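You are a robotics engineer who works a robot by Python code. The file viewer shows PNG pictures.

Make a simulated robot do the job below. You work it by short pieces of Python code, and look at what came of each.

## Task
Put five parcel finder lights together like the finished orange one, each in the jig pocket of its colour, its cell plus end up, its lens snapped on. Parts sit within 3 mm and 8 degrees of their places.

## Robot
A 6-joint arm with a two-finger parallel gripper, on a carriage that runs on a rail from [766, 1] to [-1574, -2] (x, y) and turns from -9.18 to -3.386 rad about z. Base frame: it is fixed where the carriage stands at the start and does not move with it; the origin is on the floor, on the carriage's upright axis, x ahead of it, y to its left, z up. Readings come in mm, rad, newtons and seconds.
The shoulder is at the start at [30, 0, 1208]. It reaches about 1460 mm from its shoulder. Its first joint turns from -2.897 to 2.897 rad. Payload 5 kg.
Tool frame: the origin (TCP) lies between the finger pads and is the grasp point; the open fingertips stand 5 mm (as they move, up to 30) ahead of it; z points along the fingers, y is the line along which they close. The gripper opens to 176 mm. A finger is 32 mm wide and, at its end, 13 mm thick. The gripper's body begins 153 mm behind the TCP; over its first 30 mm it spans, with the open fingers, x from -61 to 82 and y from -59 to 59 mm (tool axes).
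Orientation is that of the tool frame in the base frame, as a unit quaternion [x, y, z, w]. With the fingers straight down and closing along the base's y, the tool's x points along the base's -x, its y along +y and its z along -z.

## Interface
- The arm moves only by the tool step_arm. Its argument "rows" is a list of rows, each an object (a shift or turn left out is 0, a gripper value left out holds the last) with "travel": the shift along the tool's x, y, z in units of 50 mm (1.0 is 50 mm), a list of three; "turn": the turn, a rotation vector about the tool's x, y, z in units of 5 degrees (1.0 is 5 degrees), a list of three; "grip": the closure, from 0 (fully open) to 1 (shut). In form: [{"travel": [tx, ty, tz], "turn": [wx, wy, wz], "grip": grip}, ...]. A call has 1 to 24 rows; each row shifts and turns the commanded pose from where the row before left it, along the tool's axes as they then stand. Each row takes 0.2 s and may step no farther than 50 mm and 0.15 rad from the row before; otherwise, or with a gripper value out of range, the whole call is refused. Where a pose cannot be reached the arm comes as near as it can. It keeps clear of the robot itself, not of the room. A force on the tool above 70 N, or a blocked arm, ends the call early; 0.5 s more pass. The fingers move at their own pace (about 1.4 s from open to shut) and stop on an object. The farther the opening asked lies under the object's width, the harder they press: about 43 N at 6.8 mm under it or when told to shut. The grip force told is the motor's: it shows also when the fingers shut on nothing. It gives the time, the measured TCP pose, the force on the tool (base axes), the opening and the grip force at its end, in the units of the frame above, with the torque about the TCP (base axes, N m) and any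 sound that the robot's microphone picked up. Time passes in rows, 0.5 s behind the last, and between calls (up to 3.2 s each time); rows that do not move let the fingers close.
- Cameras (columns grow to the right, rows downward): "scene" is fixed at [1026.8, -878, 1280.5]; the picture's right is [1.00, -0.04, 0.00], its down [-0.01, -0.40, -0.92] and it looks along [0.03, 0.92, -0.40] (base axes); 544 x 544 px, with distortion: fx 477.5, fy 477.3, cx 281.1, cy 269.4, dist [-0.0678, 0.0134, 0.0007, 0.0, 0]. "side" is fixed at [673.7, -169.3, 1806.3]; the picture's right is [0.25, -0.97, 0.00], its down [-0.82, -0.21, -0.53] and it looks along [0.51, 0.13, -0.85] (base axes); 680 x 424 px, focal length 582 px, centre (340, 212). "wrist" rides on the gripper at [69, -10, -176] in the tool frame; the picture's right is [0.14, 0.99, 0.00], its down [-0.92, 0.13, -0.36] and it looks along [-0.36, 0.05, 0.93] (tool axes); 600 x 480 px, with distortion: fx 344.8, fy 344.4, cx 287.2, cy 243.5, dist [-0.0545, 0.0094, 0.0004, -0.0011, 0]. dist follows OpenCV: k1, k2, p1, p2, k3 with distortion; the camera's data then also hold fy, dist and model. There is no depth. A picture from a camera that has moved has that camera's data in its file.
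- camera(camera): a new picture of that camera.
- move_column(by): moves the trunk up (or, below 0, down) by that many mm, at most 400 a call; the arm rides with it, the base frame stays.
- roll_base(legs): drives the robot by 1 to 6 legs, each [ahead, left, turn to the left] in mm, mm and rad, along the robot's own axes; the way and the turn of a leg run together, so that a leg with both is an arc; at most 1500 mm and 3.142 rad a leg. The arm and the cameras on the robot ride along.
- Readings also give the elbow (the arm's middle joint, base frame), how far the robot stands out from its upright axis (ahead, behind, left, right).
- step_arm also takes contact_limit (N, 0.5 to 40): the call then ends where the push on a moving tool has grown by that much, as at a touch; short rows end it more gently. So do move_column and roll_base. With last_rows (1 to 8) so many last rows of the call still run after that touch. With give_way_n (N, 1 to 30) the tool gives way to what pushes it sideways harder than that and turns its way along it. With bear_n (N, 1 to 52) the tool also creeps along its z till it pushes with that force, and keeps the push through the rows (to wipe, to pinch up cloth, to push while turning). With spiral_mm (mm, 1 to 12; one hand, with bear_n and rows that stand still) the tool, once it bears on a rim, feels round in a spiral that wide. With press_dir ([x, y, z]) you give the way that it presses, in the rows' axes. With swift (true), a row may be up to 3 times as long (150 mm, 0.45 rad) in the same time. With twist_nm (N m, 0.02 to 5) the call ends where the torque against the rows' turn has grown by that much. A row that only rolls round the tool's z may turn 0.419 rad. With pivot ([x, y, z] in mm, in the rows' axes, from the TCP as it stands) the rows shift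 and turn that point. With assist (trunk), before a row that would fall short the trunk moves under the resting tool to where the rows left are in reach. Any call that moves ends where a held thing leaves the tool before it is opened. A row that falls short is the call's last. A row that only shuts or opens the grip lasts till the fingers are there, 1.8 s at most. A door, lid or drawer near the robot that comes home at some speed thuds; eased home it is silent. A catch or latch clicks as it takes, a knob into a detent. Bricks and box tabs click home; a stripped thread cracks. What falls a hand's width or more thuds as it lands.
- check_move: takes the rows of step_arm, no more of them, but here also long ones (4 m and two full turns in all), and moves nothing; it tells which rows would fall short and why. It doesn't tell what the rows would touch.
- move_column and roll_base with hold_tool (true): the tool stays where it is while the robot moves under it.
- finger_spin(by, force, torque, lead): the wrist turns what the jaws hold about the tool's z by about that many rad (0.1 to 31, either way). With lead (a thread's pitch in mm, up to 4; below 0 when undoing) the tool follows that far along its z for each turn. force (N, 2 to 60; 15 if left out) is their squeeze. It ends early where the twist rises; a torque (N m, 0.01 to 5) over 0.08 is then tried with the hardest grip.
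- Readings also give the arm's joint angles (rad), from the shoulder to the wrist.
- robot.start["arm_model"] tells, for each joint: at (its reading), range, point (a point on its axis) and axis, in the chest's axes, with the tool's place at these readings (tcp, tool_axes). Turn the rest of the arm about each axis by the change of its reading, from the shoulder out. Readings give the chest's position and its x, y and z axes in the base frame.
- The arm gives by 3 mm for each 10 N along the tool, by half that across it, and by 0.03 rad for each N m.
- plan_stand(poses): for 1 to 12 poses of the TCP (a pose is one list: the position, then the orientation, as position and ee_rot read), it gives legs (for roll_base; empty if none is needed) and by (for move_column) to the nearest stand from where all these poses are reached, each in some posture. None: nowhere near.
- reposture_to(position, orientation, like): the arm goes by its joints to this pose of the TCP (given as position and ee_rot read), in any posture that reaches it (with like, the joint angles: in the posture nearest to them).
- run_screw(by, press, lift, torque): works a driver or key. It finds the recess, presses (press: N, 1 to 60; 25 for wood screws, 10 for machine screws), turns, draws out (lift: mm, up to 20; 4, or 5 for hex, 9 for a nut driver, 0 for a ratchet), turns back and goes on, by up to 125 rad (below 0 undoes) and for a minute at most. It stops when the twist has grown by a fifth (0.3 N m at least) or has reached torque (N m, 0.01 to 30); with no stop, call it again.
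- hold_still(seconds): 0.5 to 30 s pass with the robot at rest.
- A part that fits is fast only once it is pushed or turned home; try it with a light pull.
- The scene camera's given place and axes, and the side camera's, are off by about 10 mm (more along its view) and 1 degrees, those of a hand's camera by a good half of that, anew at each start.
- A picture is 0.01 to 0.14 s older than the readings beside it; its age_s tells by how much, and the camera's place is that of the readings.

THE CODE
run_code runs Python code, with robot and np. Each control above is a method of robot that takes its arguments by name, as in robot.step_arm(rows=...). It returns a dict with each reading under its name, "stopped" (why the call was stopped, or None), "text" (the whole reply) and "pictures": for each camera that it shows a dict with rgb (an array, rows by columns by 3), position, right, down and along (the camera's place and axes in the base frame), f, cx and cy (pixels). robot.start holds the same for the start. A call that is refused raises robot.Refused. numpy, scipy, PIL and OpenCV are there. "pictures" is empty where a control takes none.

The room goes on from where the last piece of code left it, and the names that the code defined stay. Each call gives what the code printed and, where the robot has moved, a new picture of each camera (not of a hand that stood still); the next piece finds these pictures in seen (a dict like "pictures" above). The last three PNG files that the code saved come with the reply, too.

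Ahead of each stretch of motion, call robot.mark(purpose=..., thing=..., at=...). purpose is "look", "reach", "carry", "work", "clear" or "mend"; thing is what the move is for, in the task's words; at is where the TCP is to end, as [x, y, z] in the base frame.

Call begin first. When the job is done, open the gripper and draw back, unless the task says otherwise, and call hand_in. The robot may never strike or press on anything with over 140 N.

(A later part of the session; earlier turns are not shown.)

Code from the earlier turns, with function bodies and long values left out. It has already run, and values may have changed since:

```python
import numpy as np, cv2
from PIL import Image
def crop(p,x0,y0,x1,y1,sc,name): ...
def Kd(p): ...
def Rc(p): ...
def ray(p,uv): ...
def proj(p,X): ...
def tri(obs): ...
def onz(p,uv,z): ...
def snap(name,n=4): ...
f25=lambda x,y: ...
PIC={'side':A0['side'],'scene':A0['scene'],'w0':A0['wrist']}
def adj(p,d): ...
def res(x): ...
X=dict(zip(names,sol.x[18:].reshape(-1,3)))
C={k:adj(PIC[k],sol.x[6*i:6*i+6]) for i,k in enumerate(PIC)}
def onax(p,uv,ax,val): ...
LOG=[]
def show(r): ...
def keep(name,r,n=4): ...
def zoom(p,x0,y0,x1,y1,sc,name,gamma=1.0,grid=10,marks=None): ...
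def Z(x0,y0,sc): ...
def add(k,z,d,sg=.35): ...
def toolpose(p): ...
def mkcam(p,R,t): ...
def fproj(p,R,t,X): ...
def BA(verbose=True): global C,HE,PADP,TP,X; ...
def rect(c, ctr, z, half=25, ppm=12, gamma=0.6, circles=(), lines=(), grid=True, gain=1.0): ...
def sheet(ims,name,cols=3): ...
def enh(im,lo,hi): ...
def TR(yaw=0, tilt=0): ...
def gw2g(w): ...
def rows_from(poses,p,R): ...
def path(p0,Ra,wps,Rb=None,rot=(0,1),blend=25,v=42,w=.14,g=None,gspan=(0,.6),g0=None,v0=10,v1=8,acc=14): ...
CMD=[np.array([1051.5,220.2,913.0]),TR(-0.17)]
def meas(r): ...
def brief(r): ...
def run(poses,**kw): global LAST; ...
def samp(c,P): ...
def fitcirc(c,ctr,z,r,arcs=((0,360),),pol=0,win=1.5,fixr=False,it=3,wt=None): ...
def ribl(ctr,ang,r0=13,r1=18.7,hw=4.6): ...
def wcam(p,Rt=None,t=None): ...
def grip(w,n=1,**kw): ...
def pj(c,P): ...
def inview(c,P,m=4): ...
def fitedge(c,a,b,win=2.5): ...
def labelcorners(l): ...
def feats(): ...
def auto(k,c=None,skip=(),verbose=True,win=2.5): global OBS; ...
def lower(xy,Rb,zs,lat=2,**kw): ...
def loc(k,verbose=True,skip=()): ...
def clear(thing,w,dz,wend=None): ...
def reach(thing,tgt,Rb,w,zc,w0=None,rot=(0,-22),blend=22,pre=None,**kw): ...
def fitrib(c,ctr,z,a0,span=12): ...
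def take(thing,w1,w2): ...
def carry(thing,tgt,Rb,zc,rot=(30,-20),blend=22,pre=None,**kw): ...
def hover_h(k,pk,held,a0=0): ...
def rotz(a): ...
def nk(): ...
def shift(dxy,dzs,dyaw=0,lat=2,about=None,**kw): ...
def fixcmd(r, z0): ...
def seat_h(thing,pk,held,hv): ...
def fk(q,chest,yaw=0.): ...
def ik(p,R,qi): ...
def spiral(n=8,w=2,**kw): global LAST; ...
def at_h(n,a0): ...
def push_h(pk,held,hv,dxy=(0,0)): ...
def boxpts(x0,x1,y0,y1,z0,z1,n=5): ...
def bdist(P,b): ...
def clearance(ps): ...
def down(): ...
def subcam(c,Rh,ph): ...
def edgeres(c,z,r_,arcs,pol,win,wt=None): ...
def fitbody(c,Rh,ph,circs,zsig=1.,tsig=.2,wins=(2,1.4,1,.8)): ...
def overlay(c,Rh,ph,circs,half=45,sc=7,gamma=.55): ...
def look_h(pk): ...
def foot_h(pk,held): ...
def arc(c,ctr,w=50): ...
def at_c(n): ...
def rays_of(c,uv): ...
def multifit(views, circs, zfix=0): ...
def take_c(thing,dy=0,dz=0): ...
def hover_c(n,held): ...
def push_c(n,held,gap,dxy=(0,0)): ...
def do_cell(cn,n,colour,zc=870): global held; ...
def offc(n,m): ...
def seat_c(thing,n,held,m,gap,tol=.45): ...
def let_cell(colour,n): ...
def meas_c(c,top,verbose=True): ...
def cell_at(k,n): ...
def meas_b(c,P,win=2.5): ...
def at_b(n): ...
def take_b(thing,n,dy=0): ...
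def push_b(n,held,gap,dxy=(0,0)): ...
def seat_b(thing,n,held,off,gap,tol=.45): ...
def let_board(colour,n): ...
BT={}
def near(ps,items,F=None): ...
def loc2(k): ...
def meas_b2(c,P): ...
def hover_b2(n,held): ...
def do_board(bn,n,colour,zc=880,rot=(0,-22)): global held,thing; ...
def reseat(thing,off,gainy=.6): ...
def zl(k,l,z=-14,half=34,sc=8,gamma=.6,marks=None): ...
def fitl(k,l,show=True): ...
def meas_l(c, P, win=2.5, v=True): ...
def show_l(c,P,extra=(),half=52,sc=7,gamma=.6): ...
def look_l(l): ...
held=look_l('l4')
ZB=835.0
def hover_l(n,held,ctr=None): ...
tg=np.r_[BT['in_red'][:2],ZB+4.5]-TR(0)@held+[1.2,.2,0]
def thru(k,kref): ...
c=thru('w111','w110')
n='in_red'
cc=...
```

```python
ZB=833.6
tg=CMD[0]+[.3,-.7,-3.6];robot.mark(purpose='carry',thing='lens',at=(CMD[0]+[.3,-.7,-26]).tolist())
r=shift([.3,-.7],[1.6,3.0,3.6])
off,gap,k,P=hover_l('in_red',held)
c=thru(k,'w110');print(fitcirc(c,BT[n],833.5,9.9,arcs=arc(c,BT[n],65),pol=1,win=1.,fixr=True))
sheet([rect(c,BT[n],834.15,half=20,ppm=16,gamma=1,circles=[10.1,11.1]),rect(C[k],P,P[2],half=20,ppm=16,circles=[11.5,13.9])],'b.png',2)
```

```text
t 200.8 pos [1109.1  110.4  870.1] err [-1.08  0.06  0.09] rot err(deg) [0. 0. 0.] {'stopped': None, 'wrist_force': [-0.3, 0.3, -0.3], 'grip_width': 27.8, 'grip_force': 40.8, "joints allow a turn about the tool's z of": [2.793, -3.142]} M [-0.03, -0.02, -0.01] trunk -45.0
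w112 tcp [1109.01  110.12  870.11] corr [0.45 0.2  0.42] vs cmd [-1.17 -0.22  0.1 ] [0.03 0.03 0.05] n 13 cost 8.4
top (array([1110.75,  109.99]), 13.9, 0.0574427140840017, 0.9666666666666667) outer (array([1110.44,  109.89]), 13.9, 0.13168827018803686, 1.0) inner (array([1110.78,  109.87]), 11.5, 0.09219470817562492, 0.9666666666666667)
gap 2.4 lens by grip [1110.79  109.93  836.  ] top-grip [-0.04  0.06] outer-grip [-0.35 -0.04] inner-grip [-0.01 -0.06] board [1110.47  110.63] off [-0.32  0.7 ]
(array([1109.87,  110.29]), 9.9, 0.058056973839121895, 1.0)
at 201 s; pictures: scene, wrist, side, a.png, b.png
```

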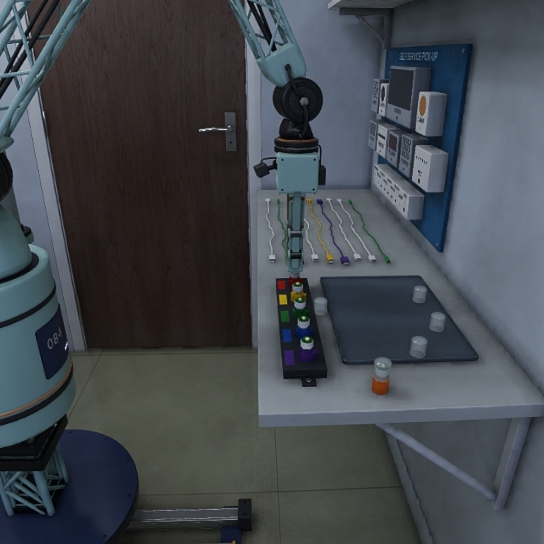

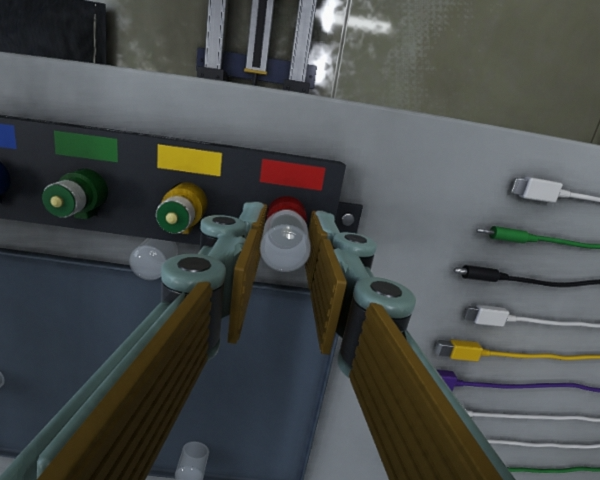

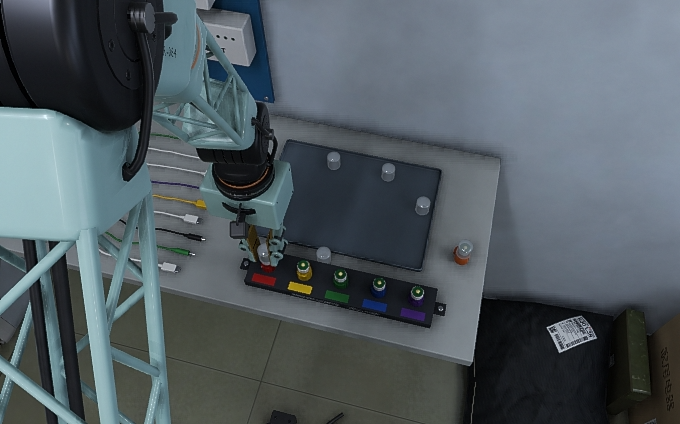

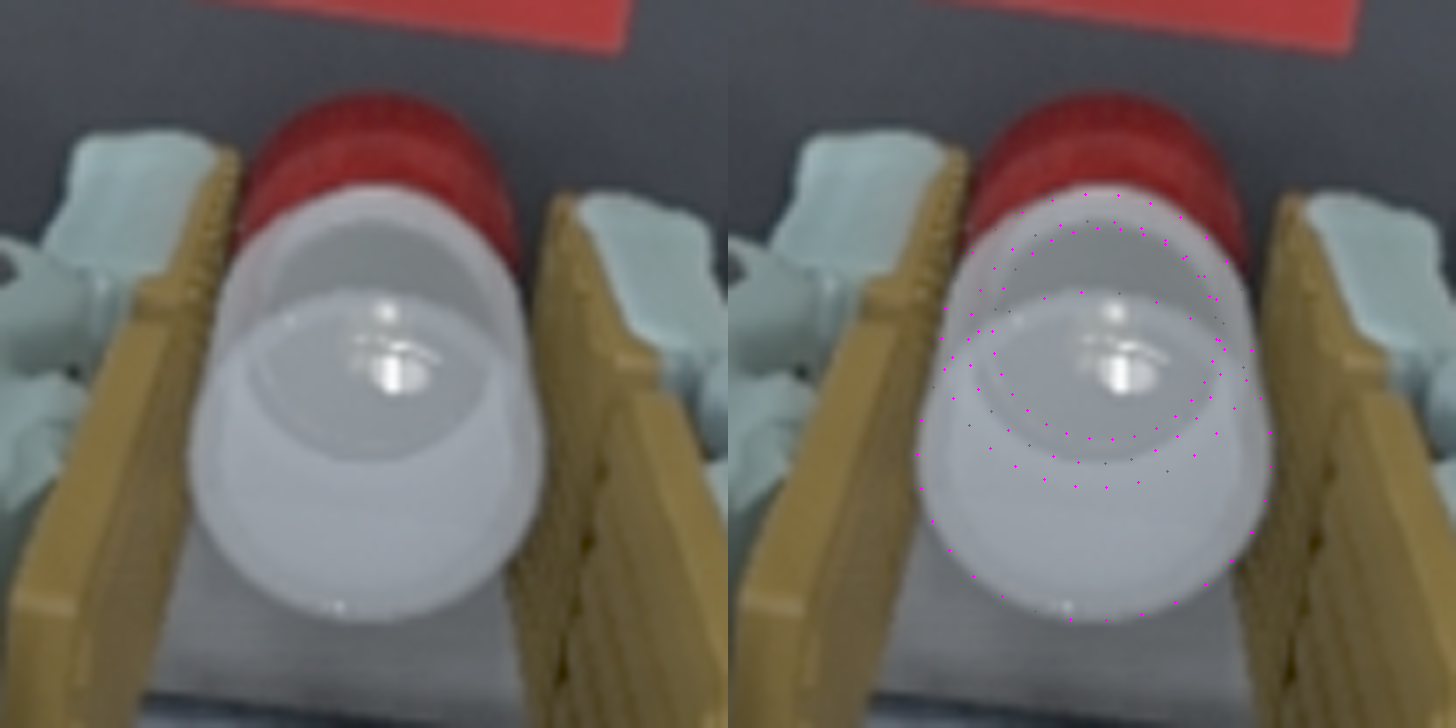

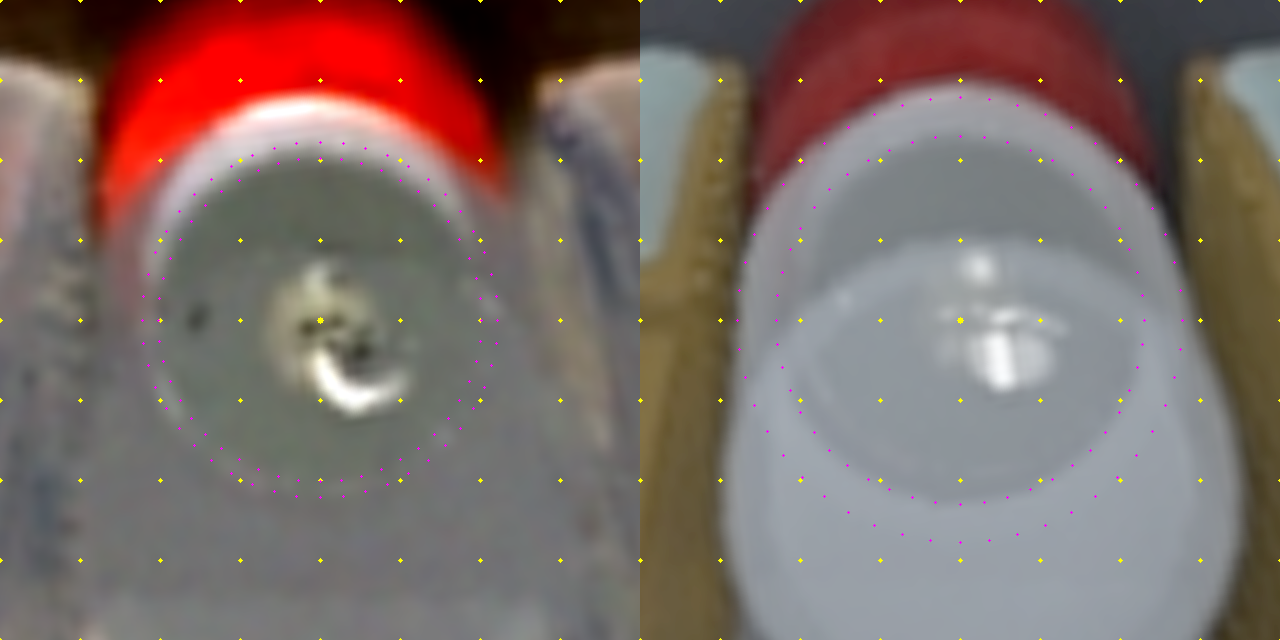

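```python
def slide(n,held,gap,dxy=(0,0),lim=3):
    zs=[gap*.5,gap]+[gap+d for d in(1,2,3.5,6,9,12,14,15.2,16.4,17.6,18.8,20,21.2,22.4)]
    r=shift(dxy,zs,0,lat=1,contact_limit=lim);print(r['text'][:300] if r['stopped'] else '')
    off,g,k,P=hover_l(n,held)
    if r['stopped']: CMD[0][2]=TP[k][1][2]
    return off,g,k,P
off,gap,k,P=slide('in_red',held,gap,(-.3,.05))
```

```text
t 204.6 pos [1110.3  111.2  846.9] err [0.42 0.81 1.69] rot err(deg) [0. 0. 0.] {'stopped': "stopped in row 16: the force on the tool changed by as much as was asked; the commanded pose now lies on the row's line, as far along as the tool got", 'wrist_force': [0.7, -0.9, -0.4], 'grip_width': 27.8, 'grip_force': 40.9, "joints allow a turn about the tool's z of": [2.793, -3.142], 'heard': 'snap', 'stopped in row 16': "the force on the tool changed by as much as was asked; the commanded pose now lies on the row's line, as far along as the tool got"} M [0.01, 0.03, 0.0] trunk -45.0
time: 204.6
position: [1110.3, 111.2, 846.9]
ee_rot: [0.0, 1.0, 0.0, 0.0]
wrist_force: [0.7, -0.9, -0.4]
moment: [0.01, 0.03, 0.0]
grip_width: 27.8
grip_force: 40.9
joint angles: [-0.178, 0.59, 0.0, 2.135, -0.002, 0.419, 0.176]
elbow: [878.8, 70.3, 1592.5]
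joints allow a turn about the tool's z of: 
w113 tcp [1108.85  110.82  848.26] corr [-0.6   0.29  0.91] vs cmd [-1.03  0.43  3.05] [0.03 0.12 0.06] n 13 cost 10.0
top (array([1110.67,  110.67]), 13.9, 0.1018795263723753, 0.9666666666666667) outer (array([1110.37,  110.57]), 13.9, 0.03620795445106317, 1.0) inner (array([1110.51,  110.58]), 11.5, 0.07579683686217997, 0.85)
gap -19.5 lens by grip [1110.57  110.63  814.14] top-grip [0.09 0.04] outer-grip [-0.21 -0.06] inner-grip [-0.06 -0.05] board [1110.47  110.63] off [-0.1 -0. ]
at 205 s; pictures: scene, wrist, side, a.png
```

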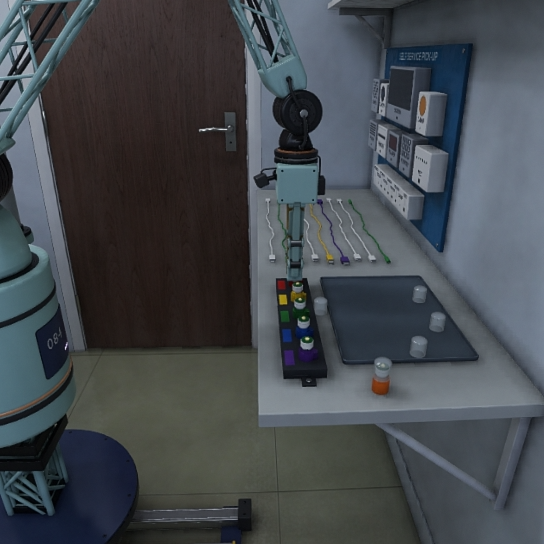

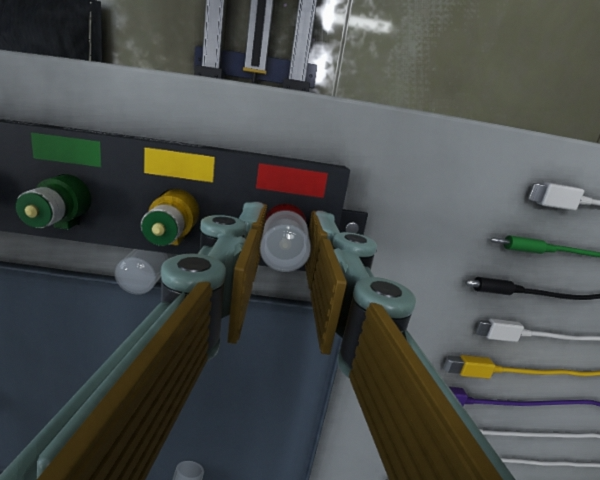

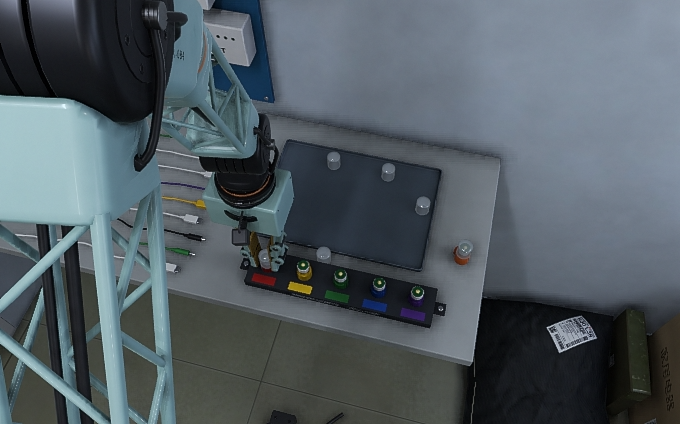

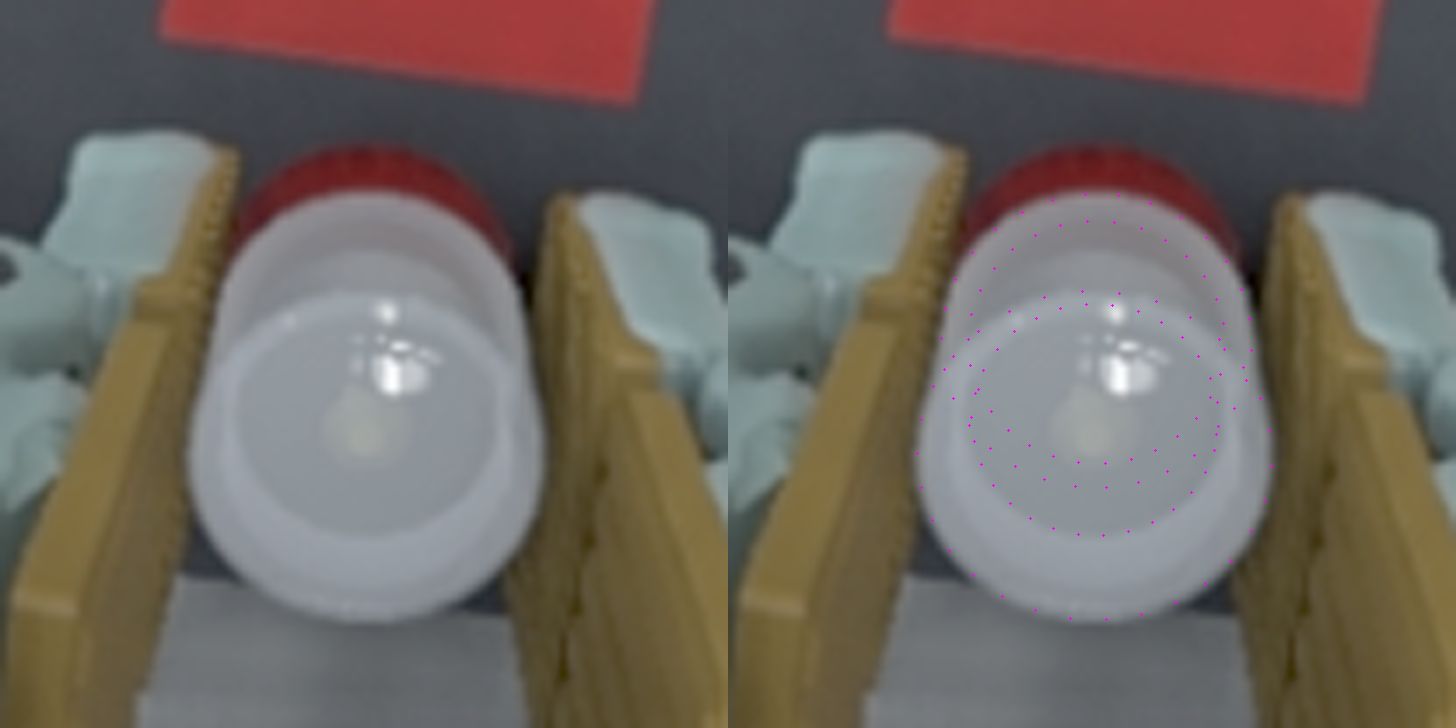

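```python
print(LAST['text'])
CMD[0][2]=847.4
robot.mark(purpose='work',thing='lens',at=(CMD[0]+[0,0,-1]).tolist())
r=shift([0,0],[1,2,3,4,5,6],contact_limit=12);print(r['text'])
off,gap,k,P=hover_l('in_red',held)
```

```text
time: 204.6
position: [1110.3, 111.2, 846.9]
ee_rot: [0.0, 1.0, 0.0, 0.0]
wrist_force: [0.7, -0.9, -0.4]
moment: [0.01, 0.03, 0.0]
grip_width: 27.8
grip_force: 40.9
joint angles: [-0.178, 0.59, 0.0, 2.135, -0.002, 0.419, 0.176]
elbow: [878.8, 70.3, 1592.5]
joints allow a turn about the tool's z of: [2.793, -3.142]
trunk travel left (down, up): [-45.0, 305.0]
robot x, y, heading: [453.8, -0.9, -0.002]
stands out: [713.0, 2263.0, 350.0, 247.0]
chest position: [458.4, -0.1, 1077.5]
chest axes: [[1.0, -0.0024, 0.0], [0.0024, 1.0, 0.0], [0.0, 0.0, 1.0]]
heard: snap
stopped in row 16: the force on the tool changed by as much as was asked; the commanded pose now lies on the row's line, as far along as the tool got
t 206.2 pos [1110.3  111.2  846.8] err [0.42 0.81 5.4 ] rot err(deg) [0. 0. 0.] {'stopped': "stopped in row 6: the force on the tool changed by as much as was asked; the commanded pose now lies on the row's line, as far along as the tool got", 'wrist_force': [-0.4, 0.3, 2.2], 'grip_width': 27.8, 'grip_force': 40.8, "joints allow a turn about the tool's z of": [2.793, -3.142], 'stopped in row 6': "the force on the tool changed by as much as was asked; the commanded pose now lies on the row's line, as far along as the tool got"} M [0.03, 0.02, -0.01] trunk -45.0
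time: 206.2
position: [1110.3, 111.2, 846.8]
ee_rot: [0.0, 1.0, 0.0, 0.0]
wrist_force: [-0.4, 0.3, 2.2]
moment: [0.03, 0.02, -0.01]
grip_width: 27.8
grip_force: 40.8
joint angles: [-0.178, 0.59, 0.0, 2.133, -0.002, 0.419, 0.176]
elbow: [878.8, 70.3, 1592.5]
joints allow a turn about the tool's z of: [2.793, -3.142]
trunk travel left (down, up): [-45.0, 305.0]
robot x, y, heading: [453.8, -0.9, -0.002]
stands out: [713.0, 2263.0, 350.0, 247.0]
chest position: [458.3, -0.1, 1077.5]
chest axes: [[1.0, -0.0024, 0.0001], [0.0024, 1.0, 0.0], [-0.0001, 0.0, 1.0]]
stopped in row 6: the force on the tool changed by as much as was asked; the commanded pose now lies on the row's line, as far along as the tool got
w114 tcp [1108.76  110.79  848.28] corr [-0.68  0.28  1.01] vs cmd [-1.12  0.4   6.88] [0.03 0.16 0.06] n 13 cost 8.4
top (array([1110.57,  110.64]), 13.9, 0.10370790754562087, 0.9666666666666667) outer (array([1110.26,  110.54]), 13.9, 0.044222701689664135, 1.0) inner (array([1110.39,  110.55]), 11.5, 0.10770929434191956, 0.7666666666666667)
gap -19.4 lens by grip [1110.46  110.6   814.17] top-grip [0.11 0.04] outer-grip [-0.2  -0.06] inner-grip [-0.08 -0.05] board [1110.47  110.63] off [0.01 0.03]
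at 206 s; pictures: scene, wrist, side, a.png
```

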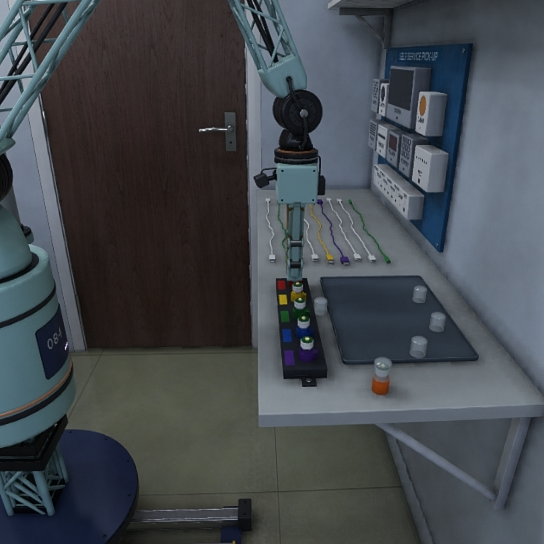

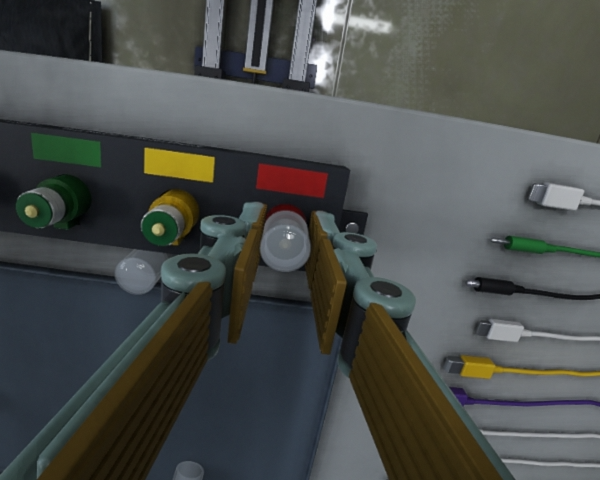

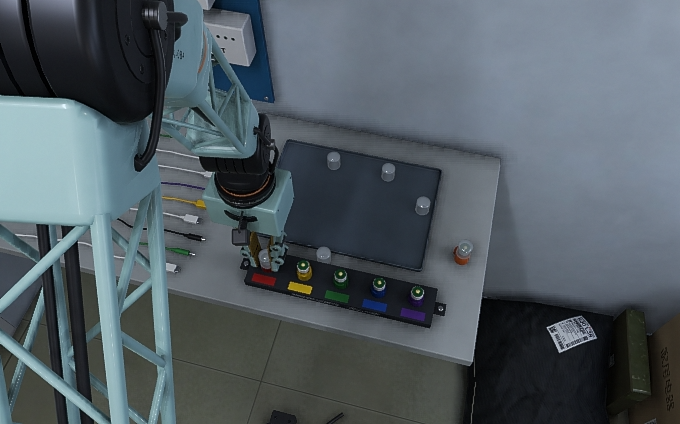

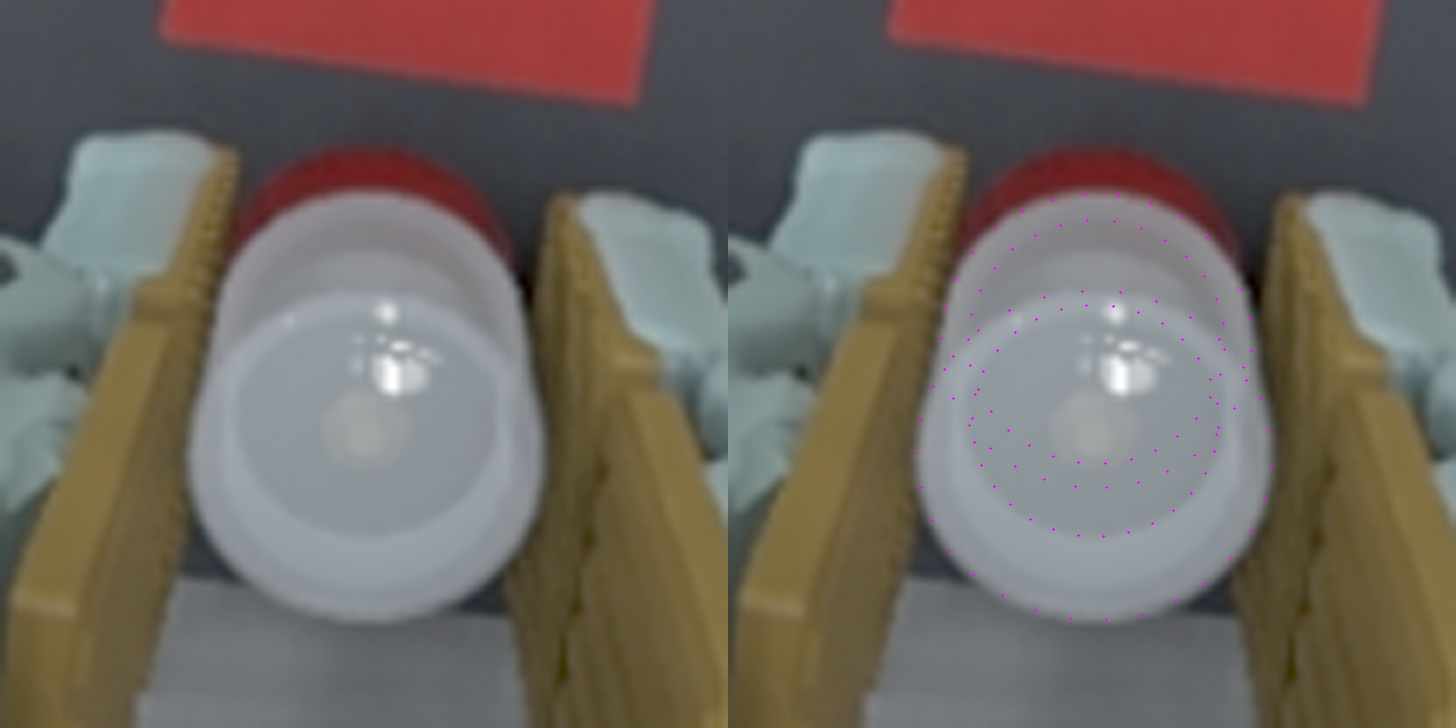

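```python
CMD[0][2]=846.9
robot.mark(purpose='work',thing='lens',at=(CMD[0]+[0,0,3.5]).tolist())
r=shift([0,0],[-1.7,-3.5],contact_limit=4);print(r.get('heard'))
k0=k;off,gap,k,P=hover_l('in_red',held)
a,b=[zoom(PIC[q],235,150,335,280,7,None,.6) for q in (k0,k)]
d=np.clip(128+3*(a.astype(int)-b),0,255).astype(np.uint8);sheet([a,b],'a.png',2);sheet([d],'b.png',1)
```

```text
t 207.0 pos [1108.4  112.1  853.2] err [-1.48  1.71  2.8 ] rot err(deg) [0. 0. 0.] {'stopped': None, 'wrist_force': [-0.5, -0.7, 0.9], 'grip_width': 27.8, 'grip_force': 41.1, "joints allow a turn about the tool's z of": [2.793, -3.142]} M [0.0, -0.02, 0.0] trunk -45.0
None
w115 tcp [1108.75  110.82  852.06] corr [-0.05 -1.15 -0.44] vs cmd [-1.12  0.43  1.66] [0.05 0.03 0.06] n 13 cost 10.5
top (array([1110.55,  110.69]), 13.9, 0.0893375664903262, 0.9666666666666667) outer (array([1110.32,  110.58]), 13.9, 0.04184839773316007, 1.0) inner (array([1110.47,  110.6 ]), 11.5, 0.08352517254543113, 0.8333333333333334)
gap -15.6 lens by grip [1110.53  110.64  817.96] top-grip [0.01 0.05] outer-grip [-0.21 -0.06] inner-grip [-0.07 -0.04] board [1110.47  110.63] off [-0.06 -0.01]
at 207 s; pictures: scene, wrist, side, a.png, b.png
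```

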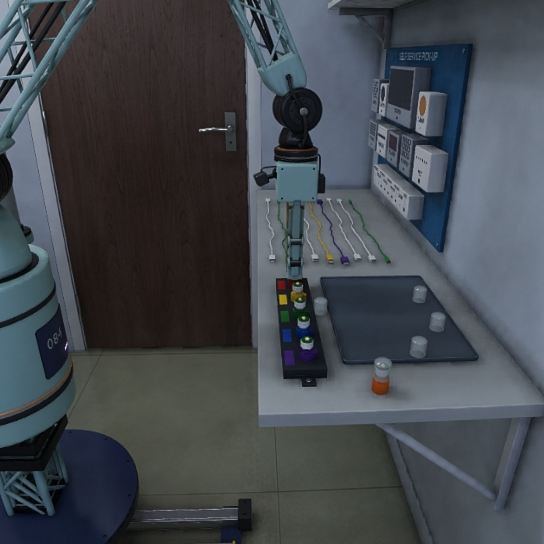

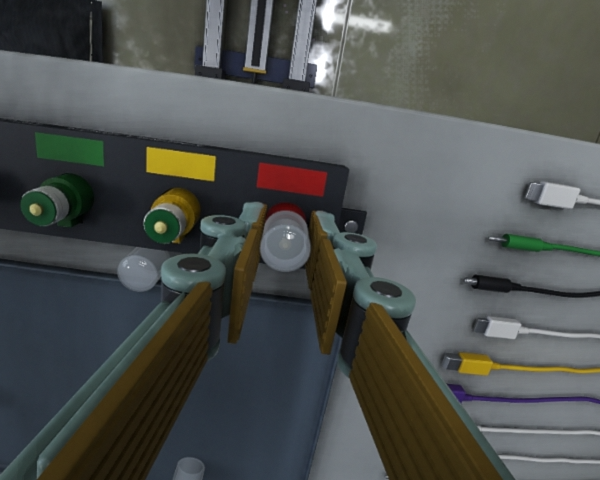

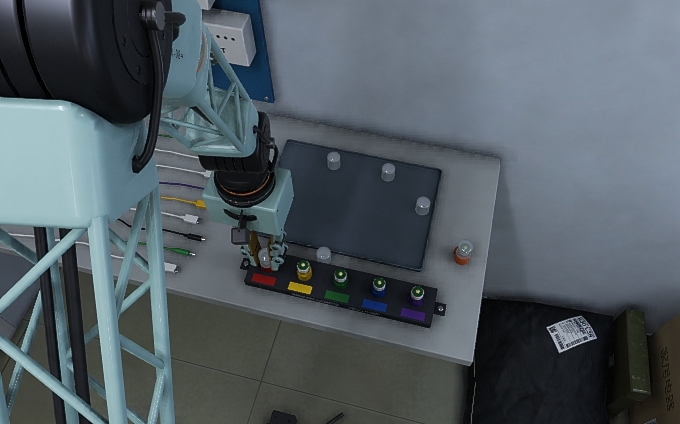

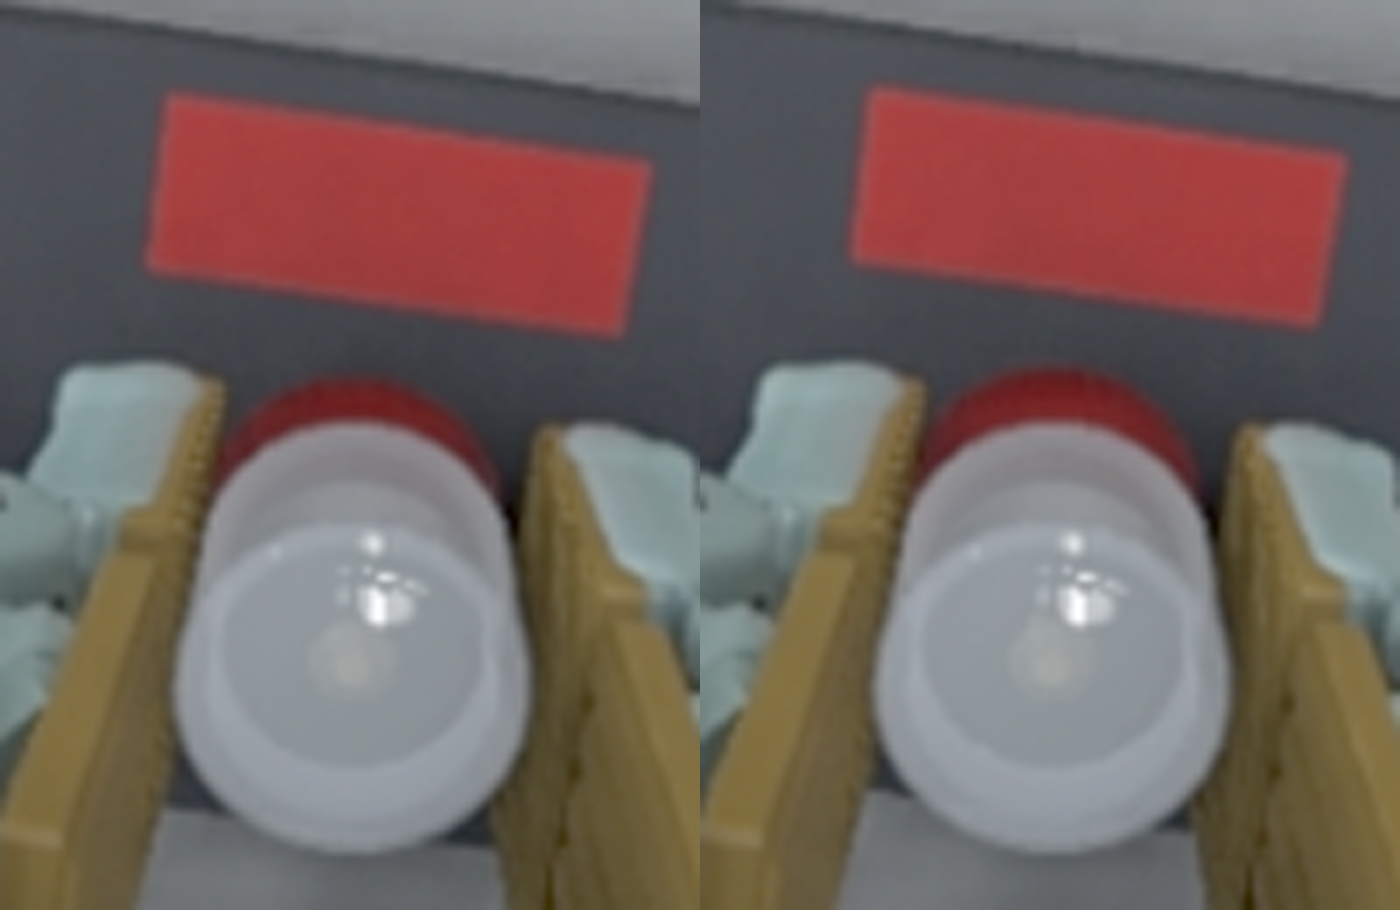

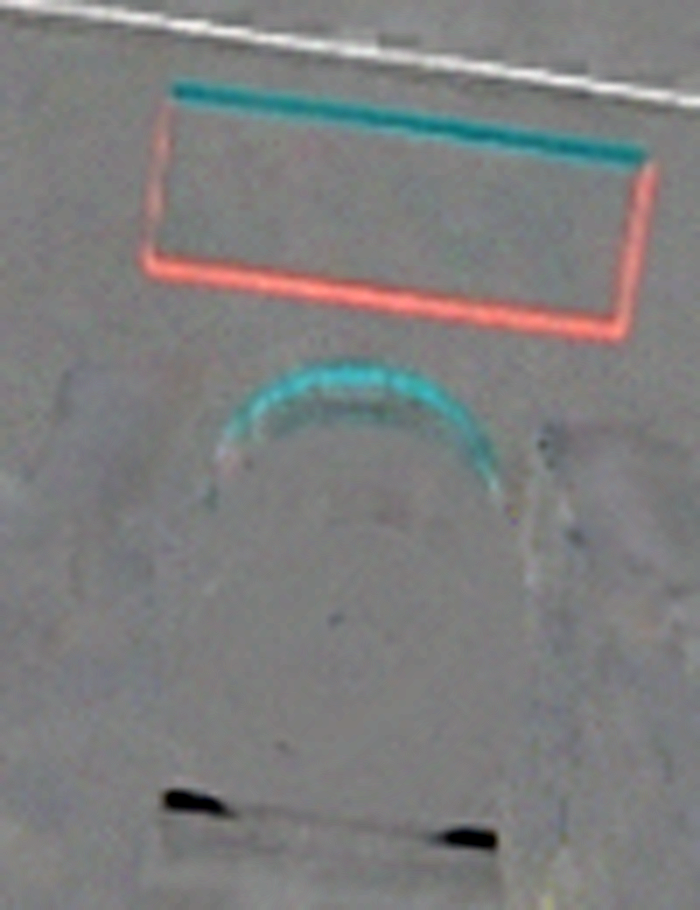

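```python
robot.mark(purpose='carry',thing='red light',at=(CMD[0]+[0,0,-3.5]).tolist())
r=shift([0,0],[1.6,3.0,4.2,5.4,6.6],contact_limit=3)
off,gap,k,P=hover_l('in_red',held)
if r['stopped']: CMD[0][2]=(TP[k][1][2]+r['position'][2])/2-.5
print(CMD[0])
```

```text
t 208.3 pos [1109.4  111.1  848.9] err [-0.48  0.71  5.1 ] rot err(deg) [0. 0. 0.] {'stopped': "stopped in row 4: the force on the tool changed by as much as was asked; the commanded pose now lies on the row's line, as far along as the tool got", 'wrist_force': [-0.7, 0.2, 0.5], 'grip_width': 27.8, 'grip_force': 41.0, "joints allow a turn about the tool's z of": [2.793, -3.142], 'stopped in row 4': "the force on the tool changed by as much as was asked; the commanded pose now lies on the row's line, as far along as the tool got"} M [0.01, -0.04, 0.03] trunk -45.0
w116 tcp [1108.82  110.76  848.3 ] corr [-0.41 -0.    0.21] vs cmd [-1.05  0.38  4.5 ] [0.03 0.13 0.06] n 13 cost 6.3
top (array([1110.64,  110.61]), 13.9, 0.10733432452785241, 0.9666666666666667) outer (array([1110.33,  110.52]), 13.9, 0.04184715260524463, 1.0) inner (array([1110.49,  110.58]), 11.5, 0.07525700403660096, 0.7166666666666667)
gap -19.4 lens by grip [1110.54  110.58  814.19] top-grip [0.1  0.04] outer-grip [-0.21 -0.06] inner-grip [-0.05  0.  ] board [1110.47  110.63] off [-0.07  0.05]
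[1109.88  110.39  848.1 ]
at 208 s; pictures: scene, wrist, side, a.png
```

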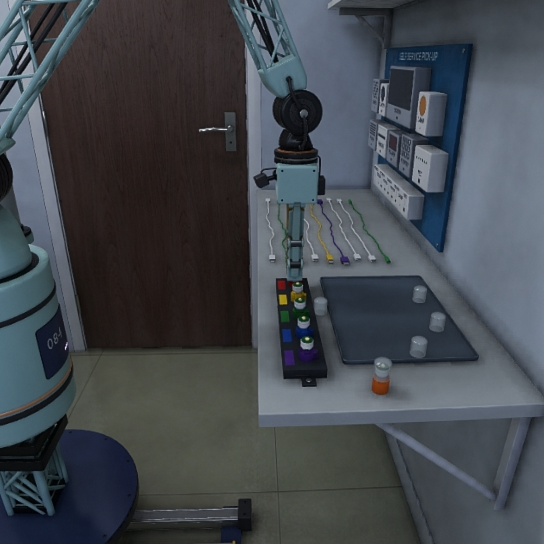

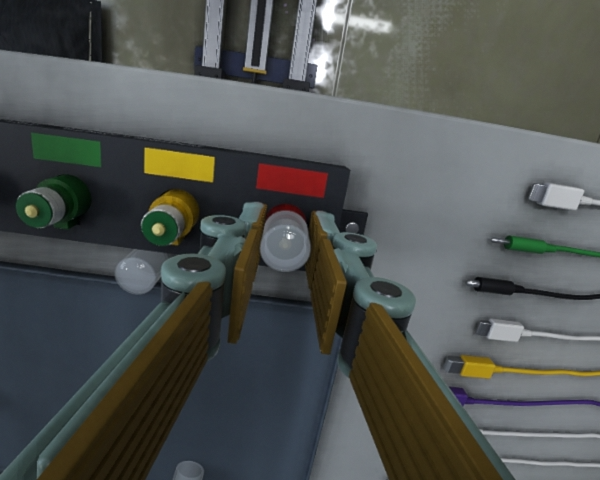

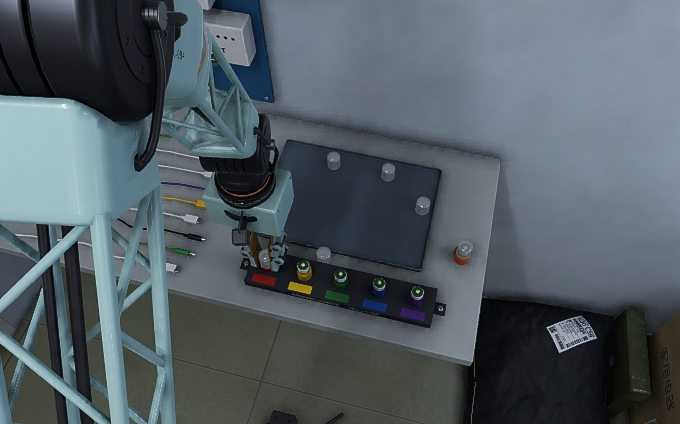

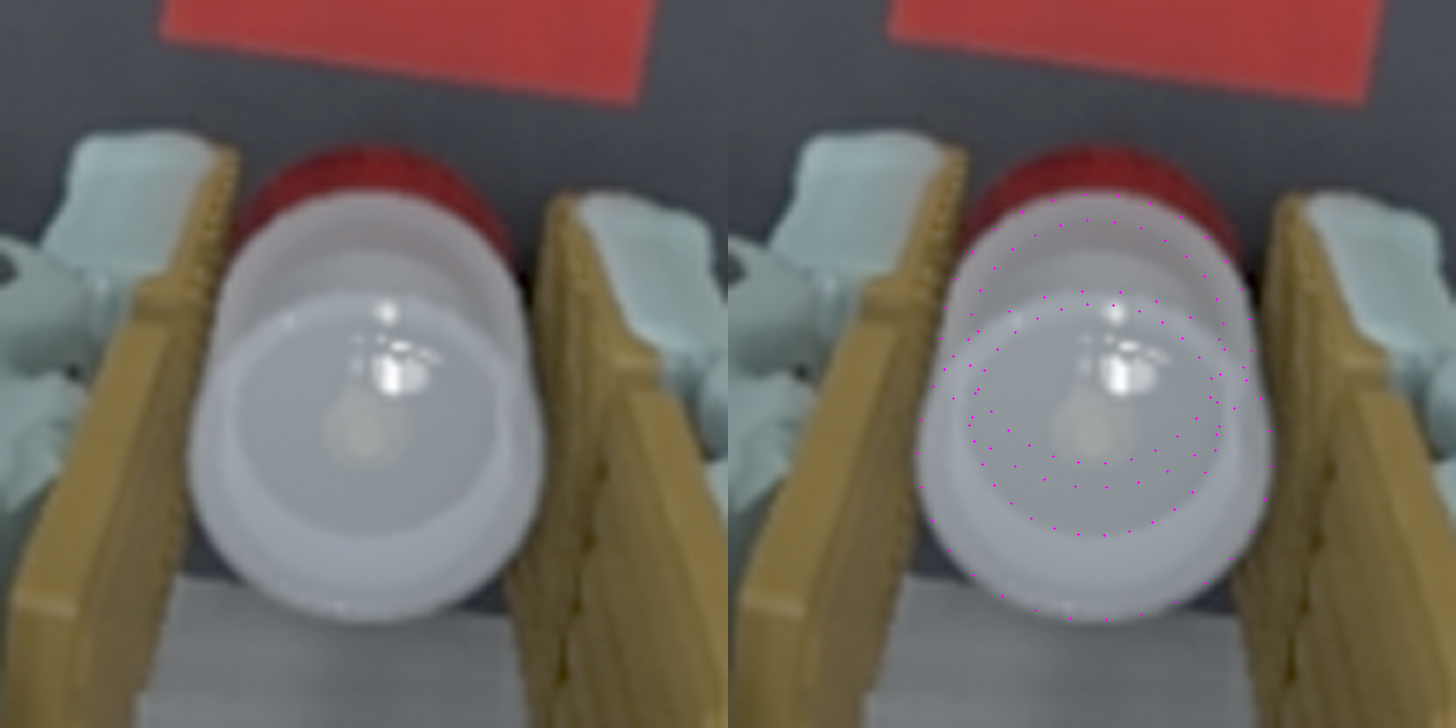

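```python
r=clear('lens',38,33)
k=nk();keep(k,LAST);loc(k,False)
tg=X['T1']+[1.3,0,5+28.3-.8]
ps=path(*CMD,[np.r_[tg[:2],878],tg],TR(0),blend=30);print(clearance(ps))
Image.fromarray(zoom(PIC[k],200,150,370,290,6,None,.6)).save('b.png')
```

```text
t 210.2 pos [1109.   110.3  881.7] err [-0.88 -0.09  0.6 ] rot err(deg) [0. 0. 0.] {'stopped': None, 'wrist_force': [0.8, 0.1, -0.6], 'grip_width': 37.5, 'grip_force': 0.0, "joints allow a turn about the tool's z of": [2.793, -3.142]} M [-0.02, 0.0, 0.02] trunk -45.0
w117 tcp [1108.35  109.7   882.27] corr [-0.2   0.42  0.66] vs cmd [-1.52 -0.69  1.17] [-0.01  0.08  0.06] n 12 cost 7.1
({'wall': 37, 'panel': 108, 'boxes': 115, 'hub': 245, 'shelf': 45}, np.float64(0.49))
at 210 s; pictures: scene, wrist, side, b.png
```

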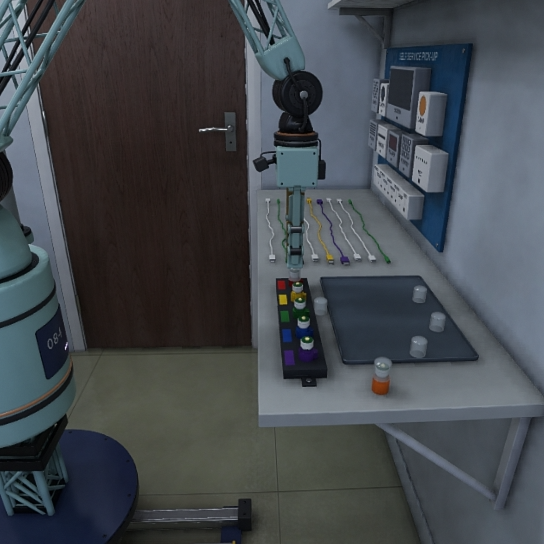

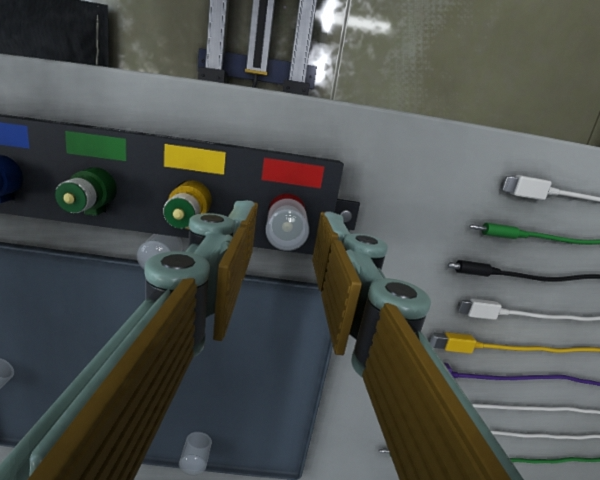

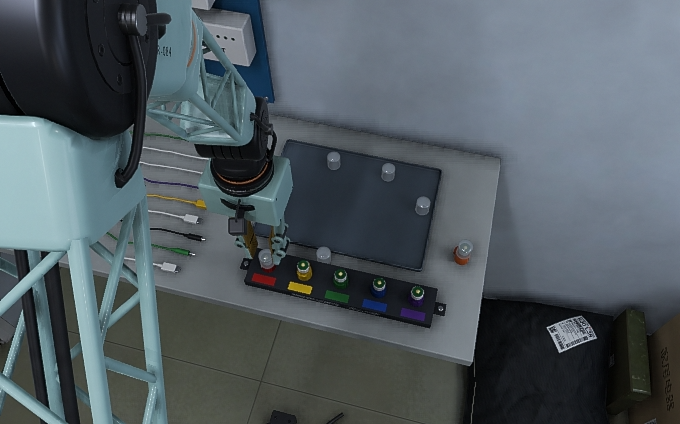

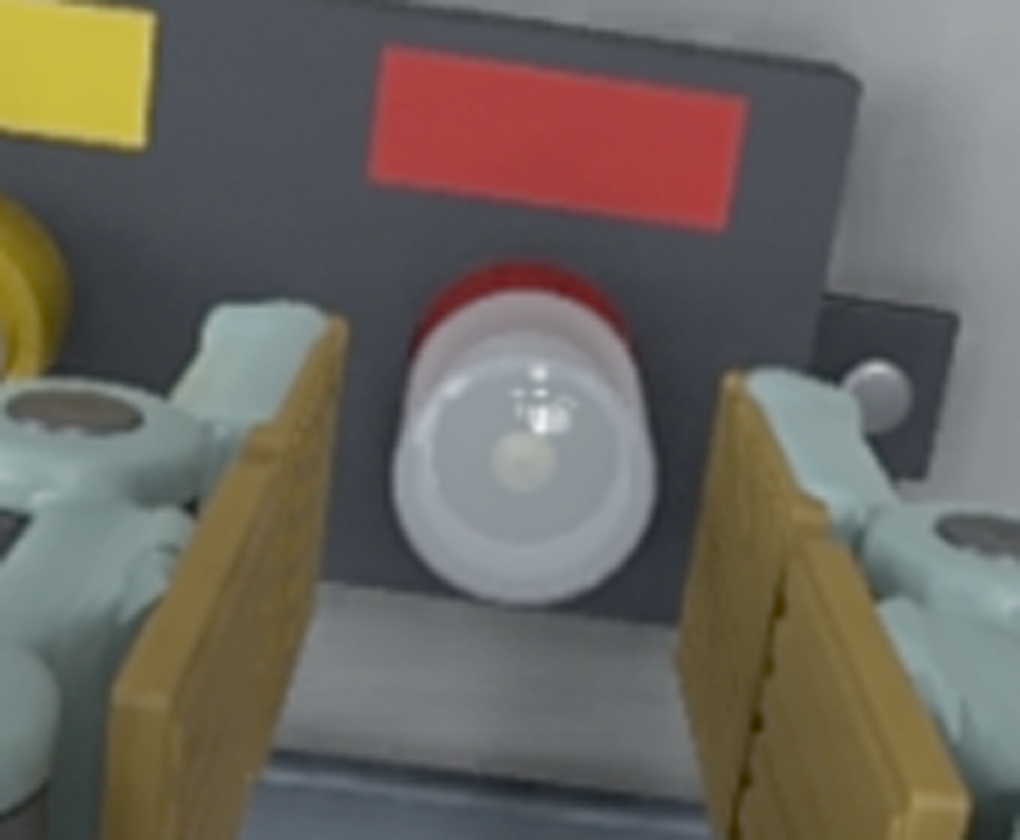

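```python
r=reach('lens',tg,TR(0),38,868,blend=26)
h=look_l('l1')
```

```text
11 every row is in reach
t 212.9 pos [1384.6   54.   816.4] err [-1.2  1.  -0.4] rot err(deg) [ 0.    0.11 -0.  ] {'stopped': None, 'wrist_force': [0.8, 0.1, -0.1], 'grip_width': 37.5, 'grip_force': 0.1, "joints allow a turn about the tool's z of": [2.967, -2.967]} M [0.04, -0.02, -0.01] trunk -45.0
top (array([1385.57,   53.49]), 13.9, 0.06990638001417793, 0.9833333333333333) outer (array([1385.39,   53.37]), 13.9, 0.0420870453147737, 1.0) inner (array([1385.41,   53.37]), 11.5, 0.07874310559523856, 1.0)
w118 lens [1385.49   53.43  784.3 ] tcp [1384.74   53.25  816.85] in hand [-0.84  0.18 32.55]
at 213 s; pictures: scene, wrist, side, a.png
```

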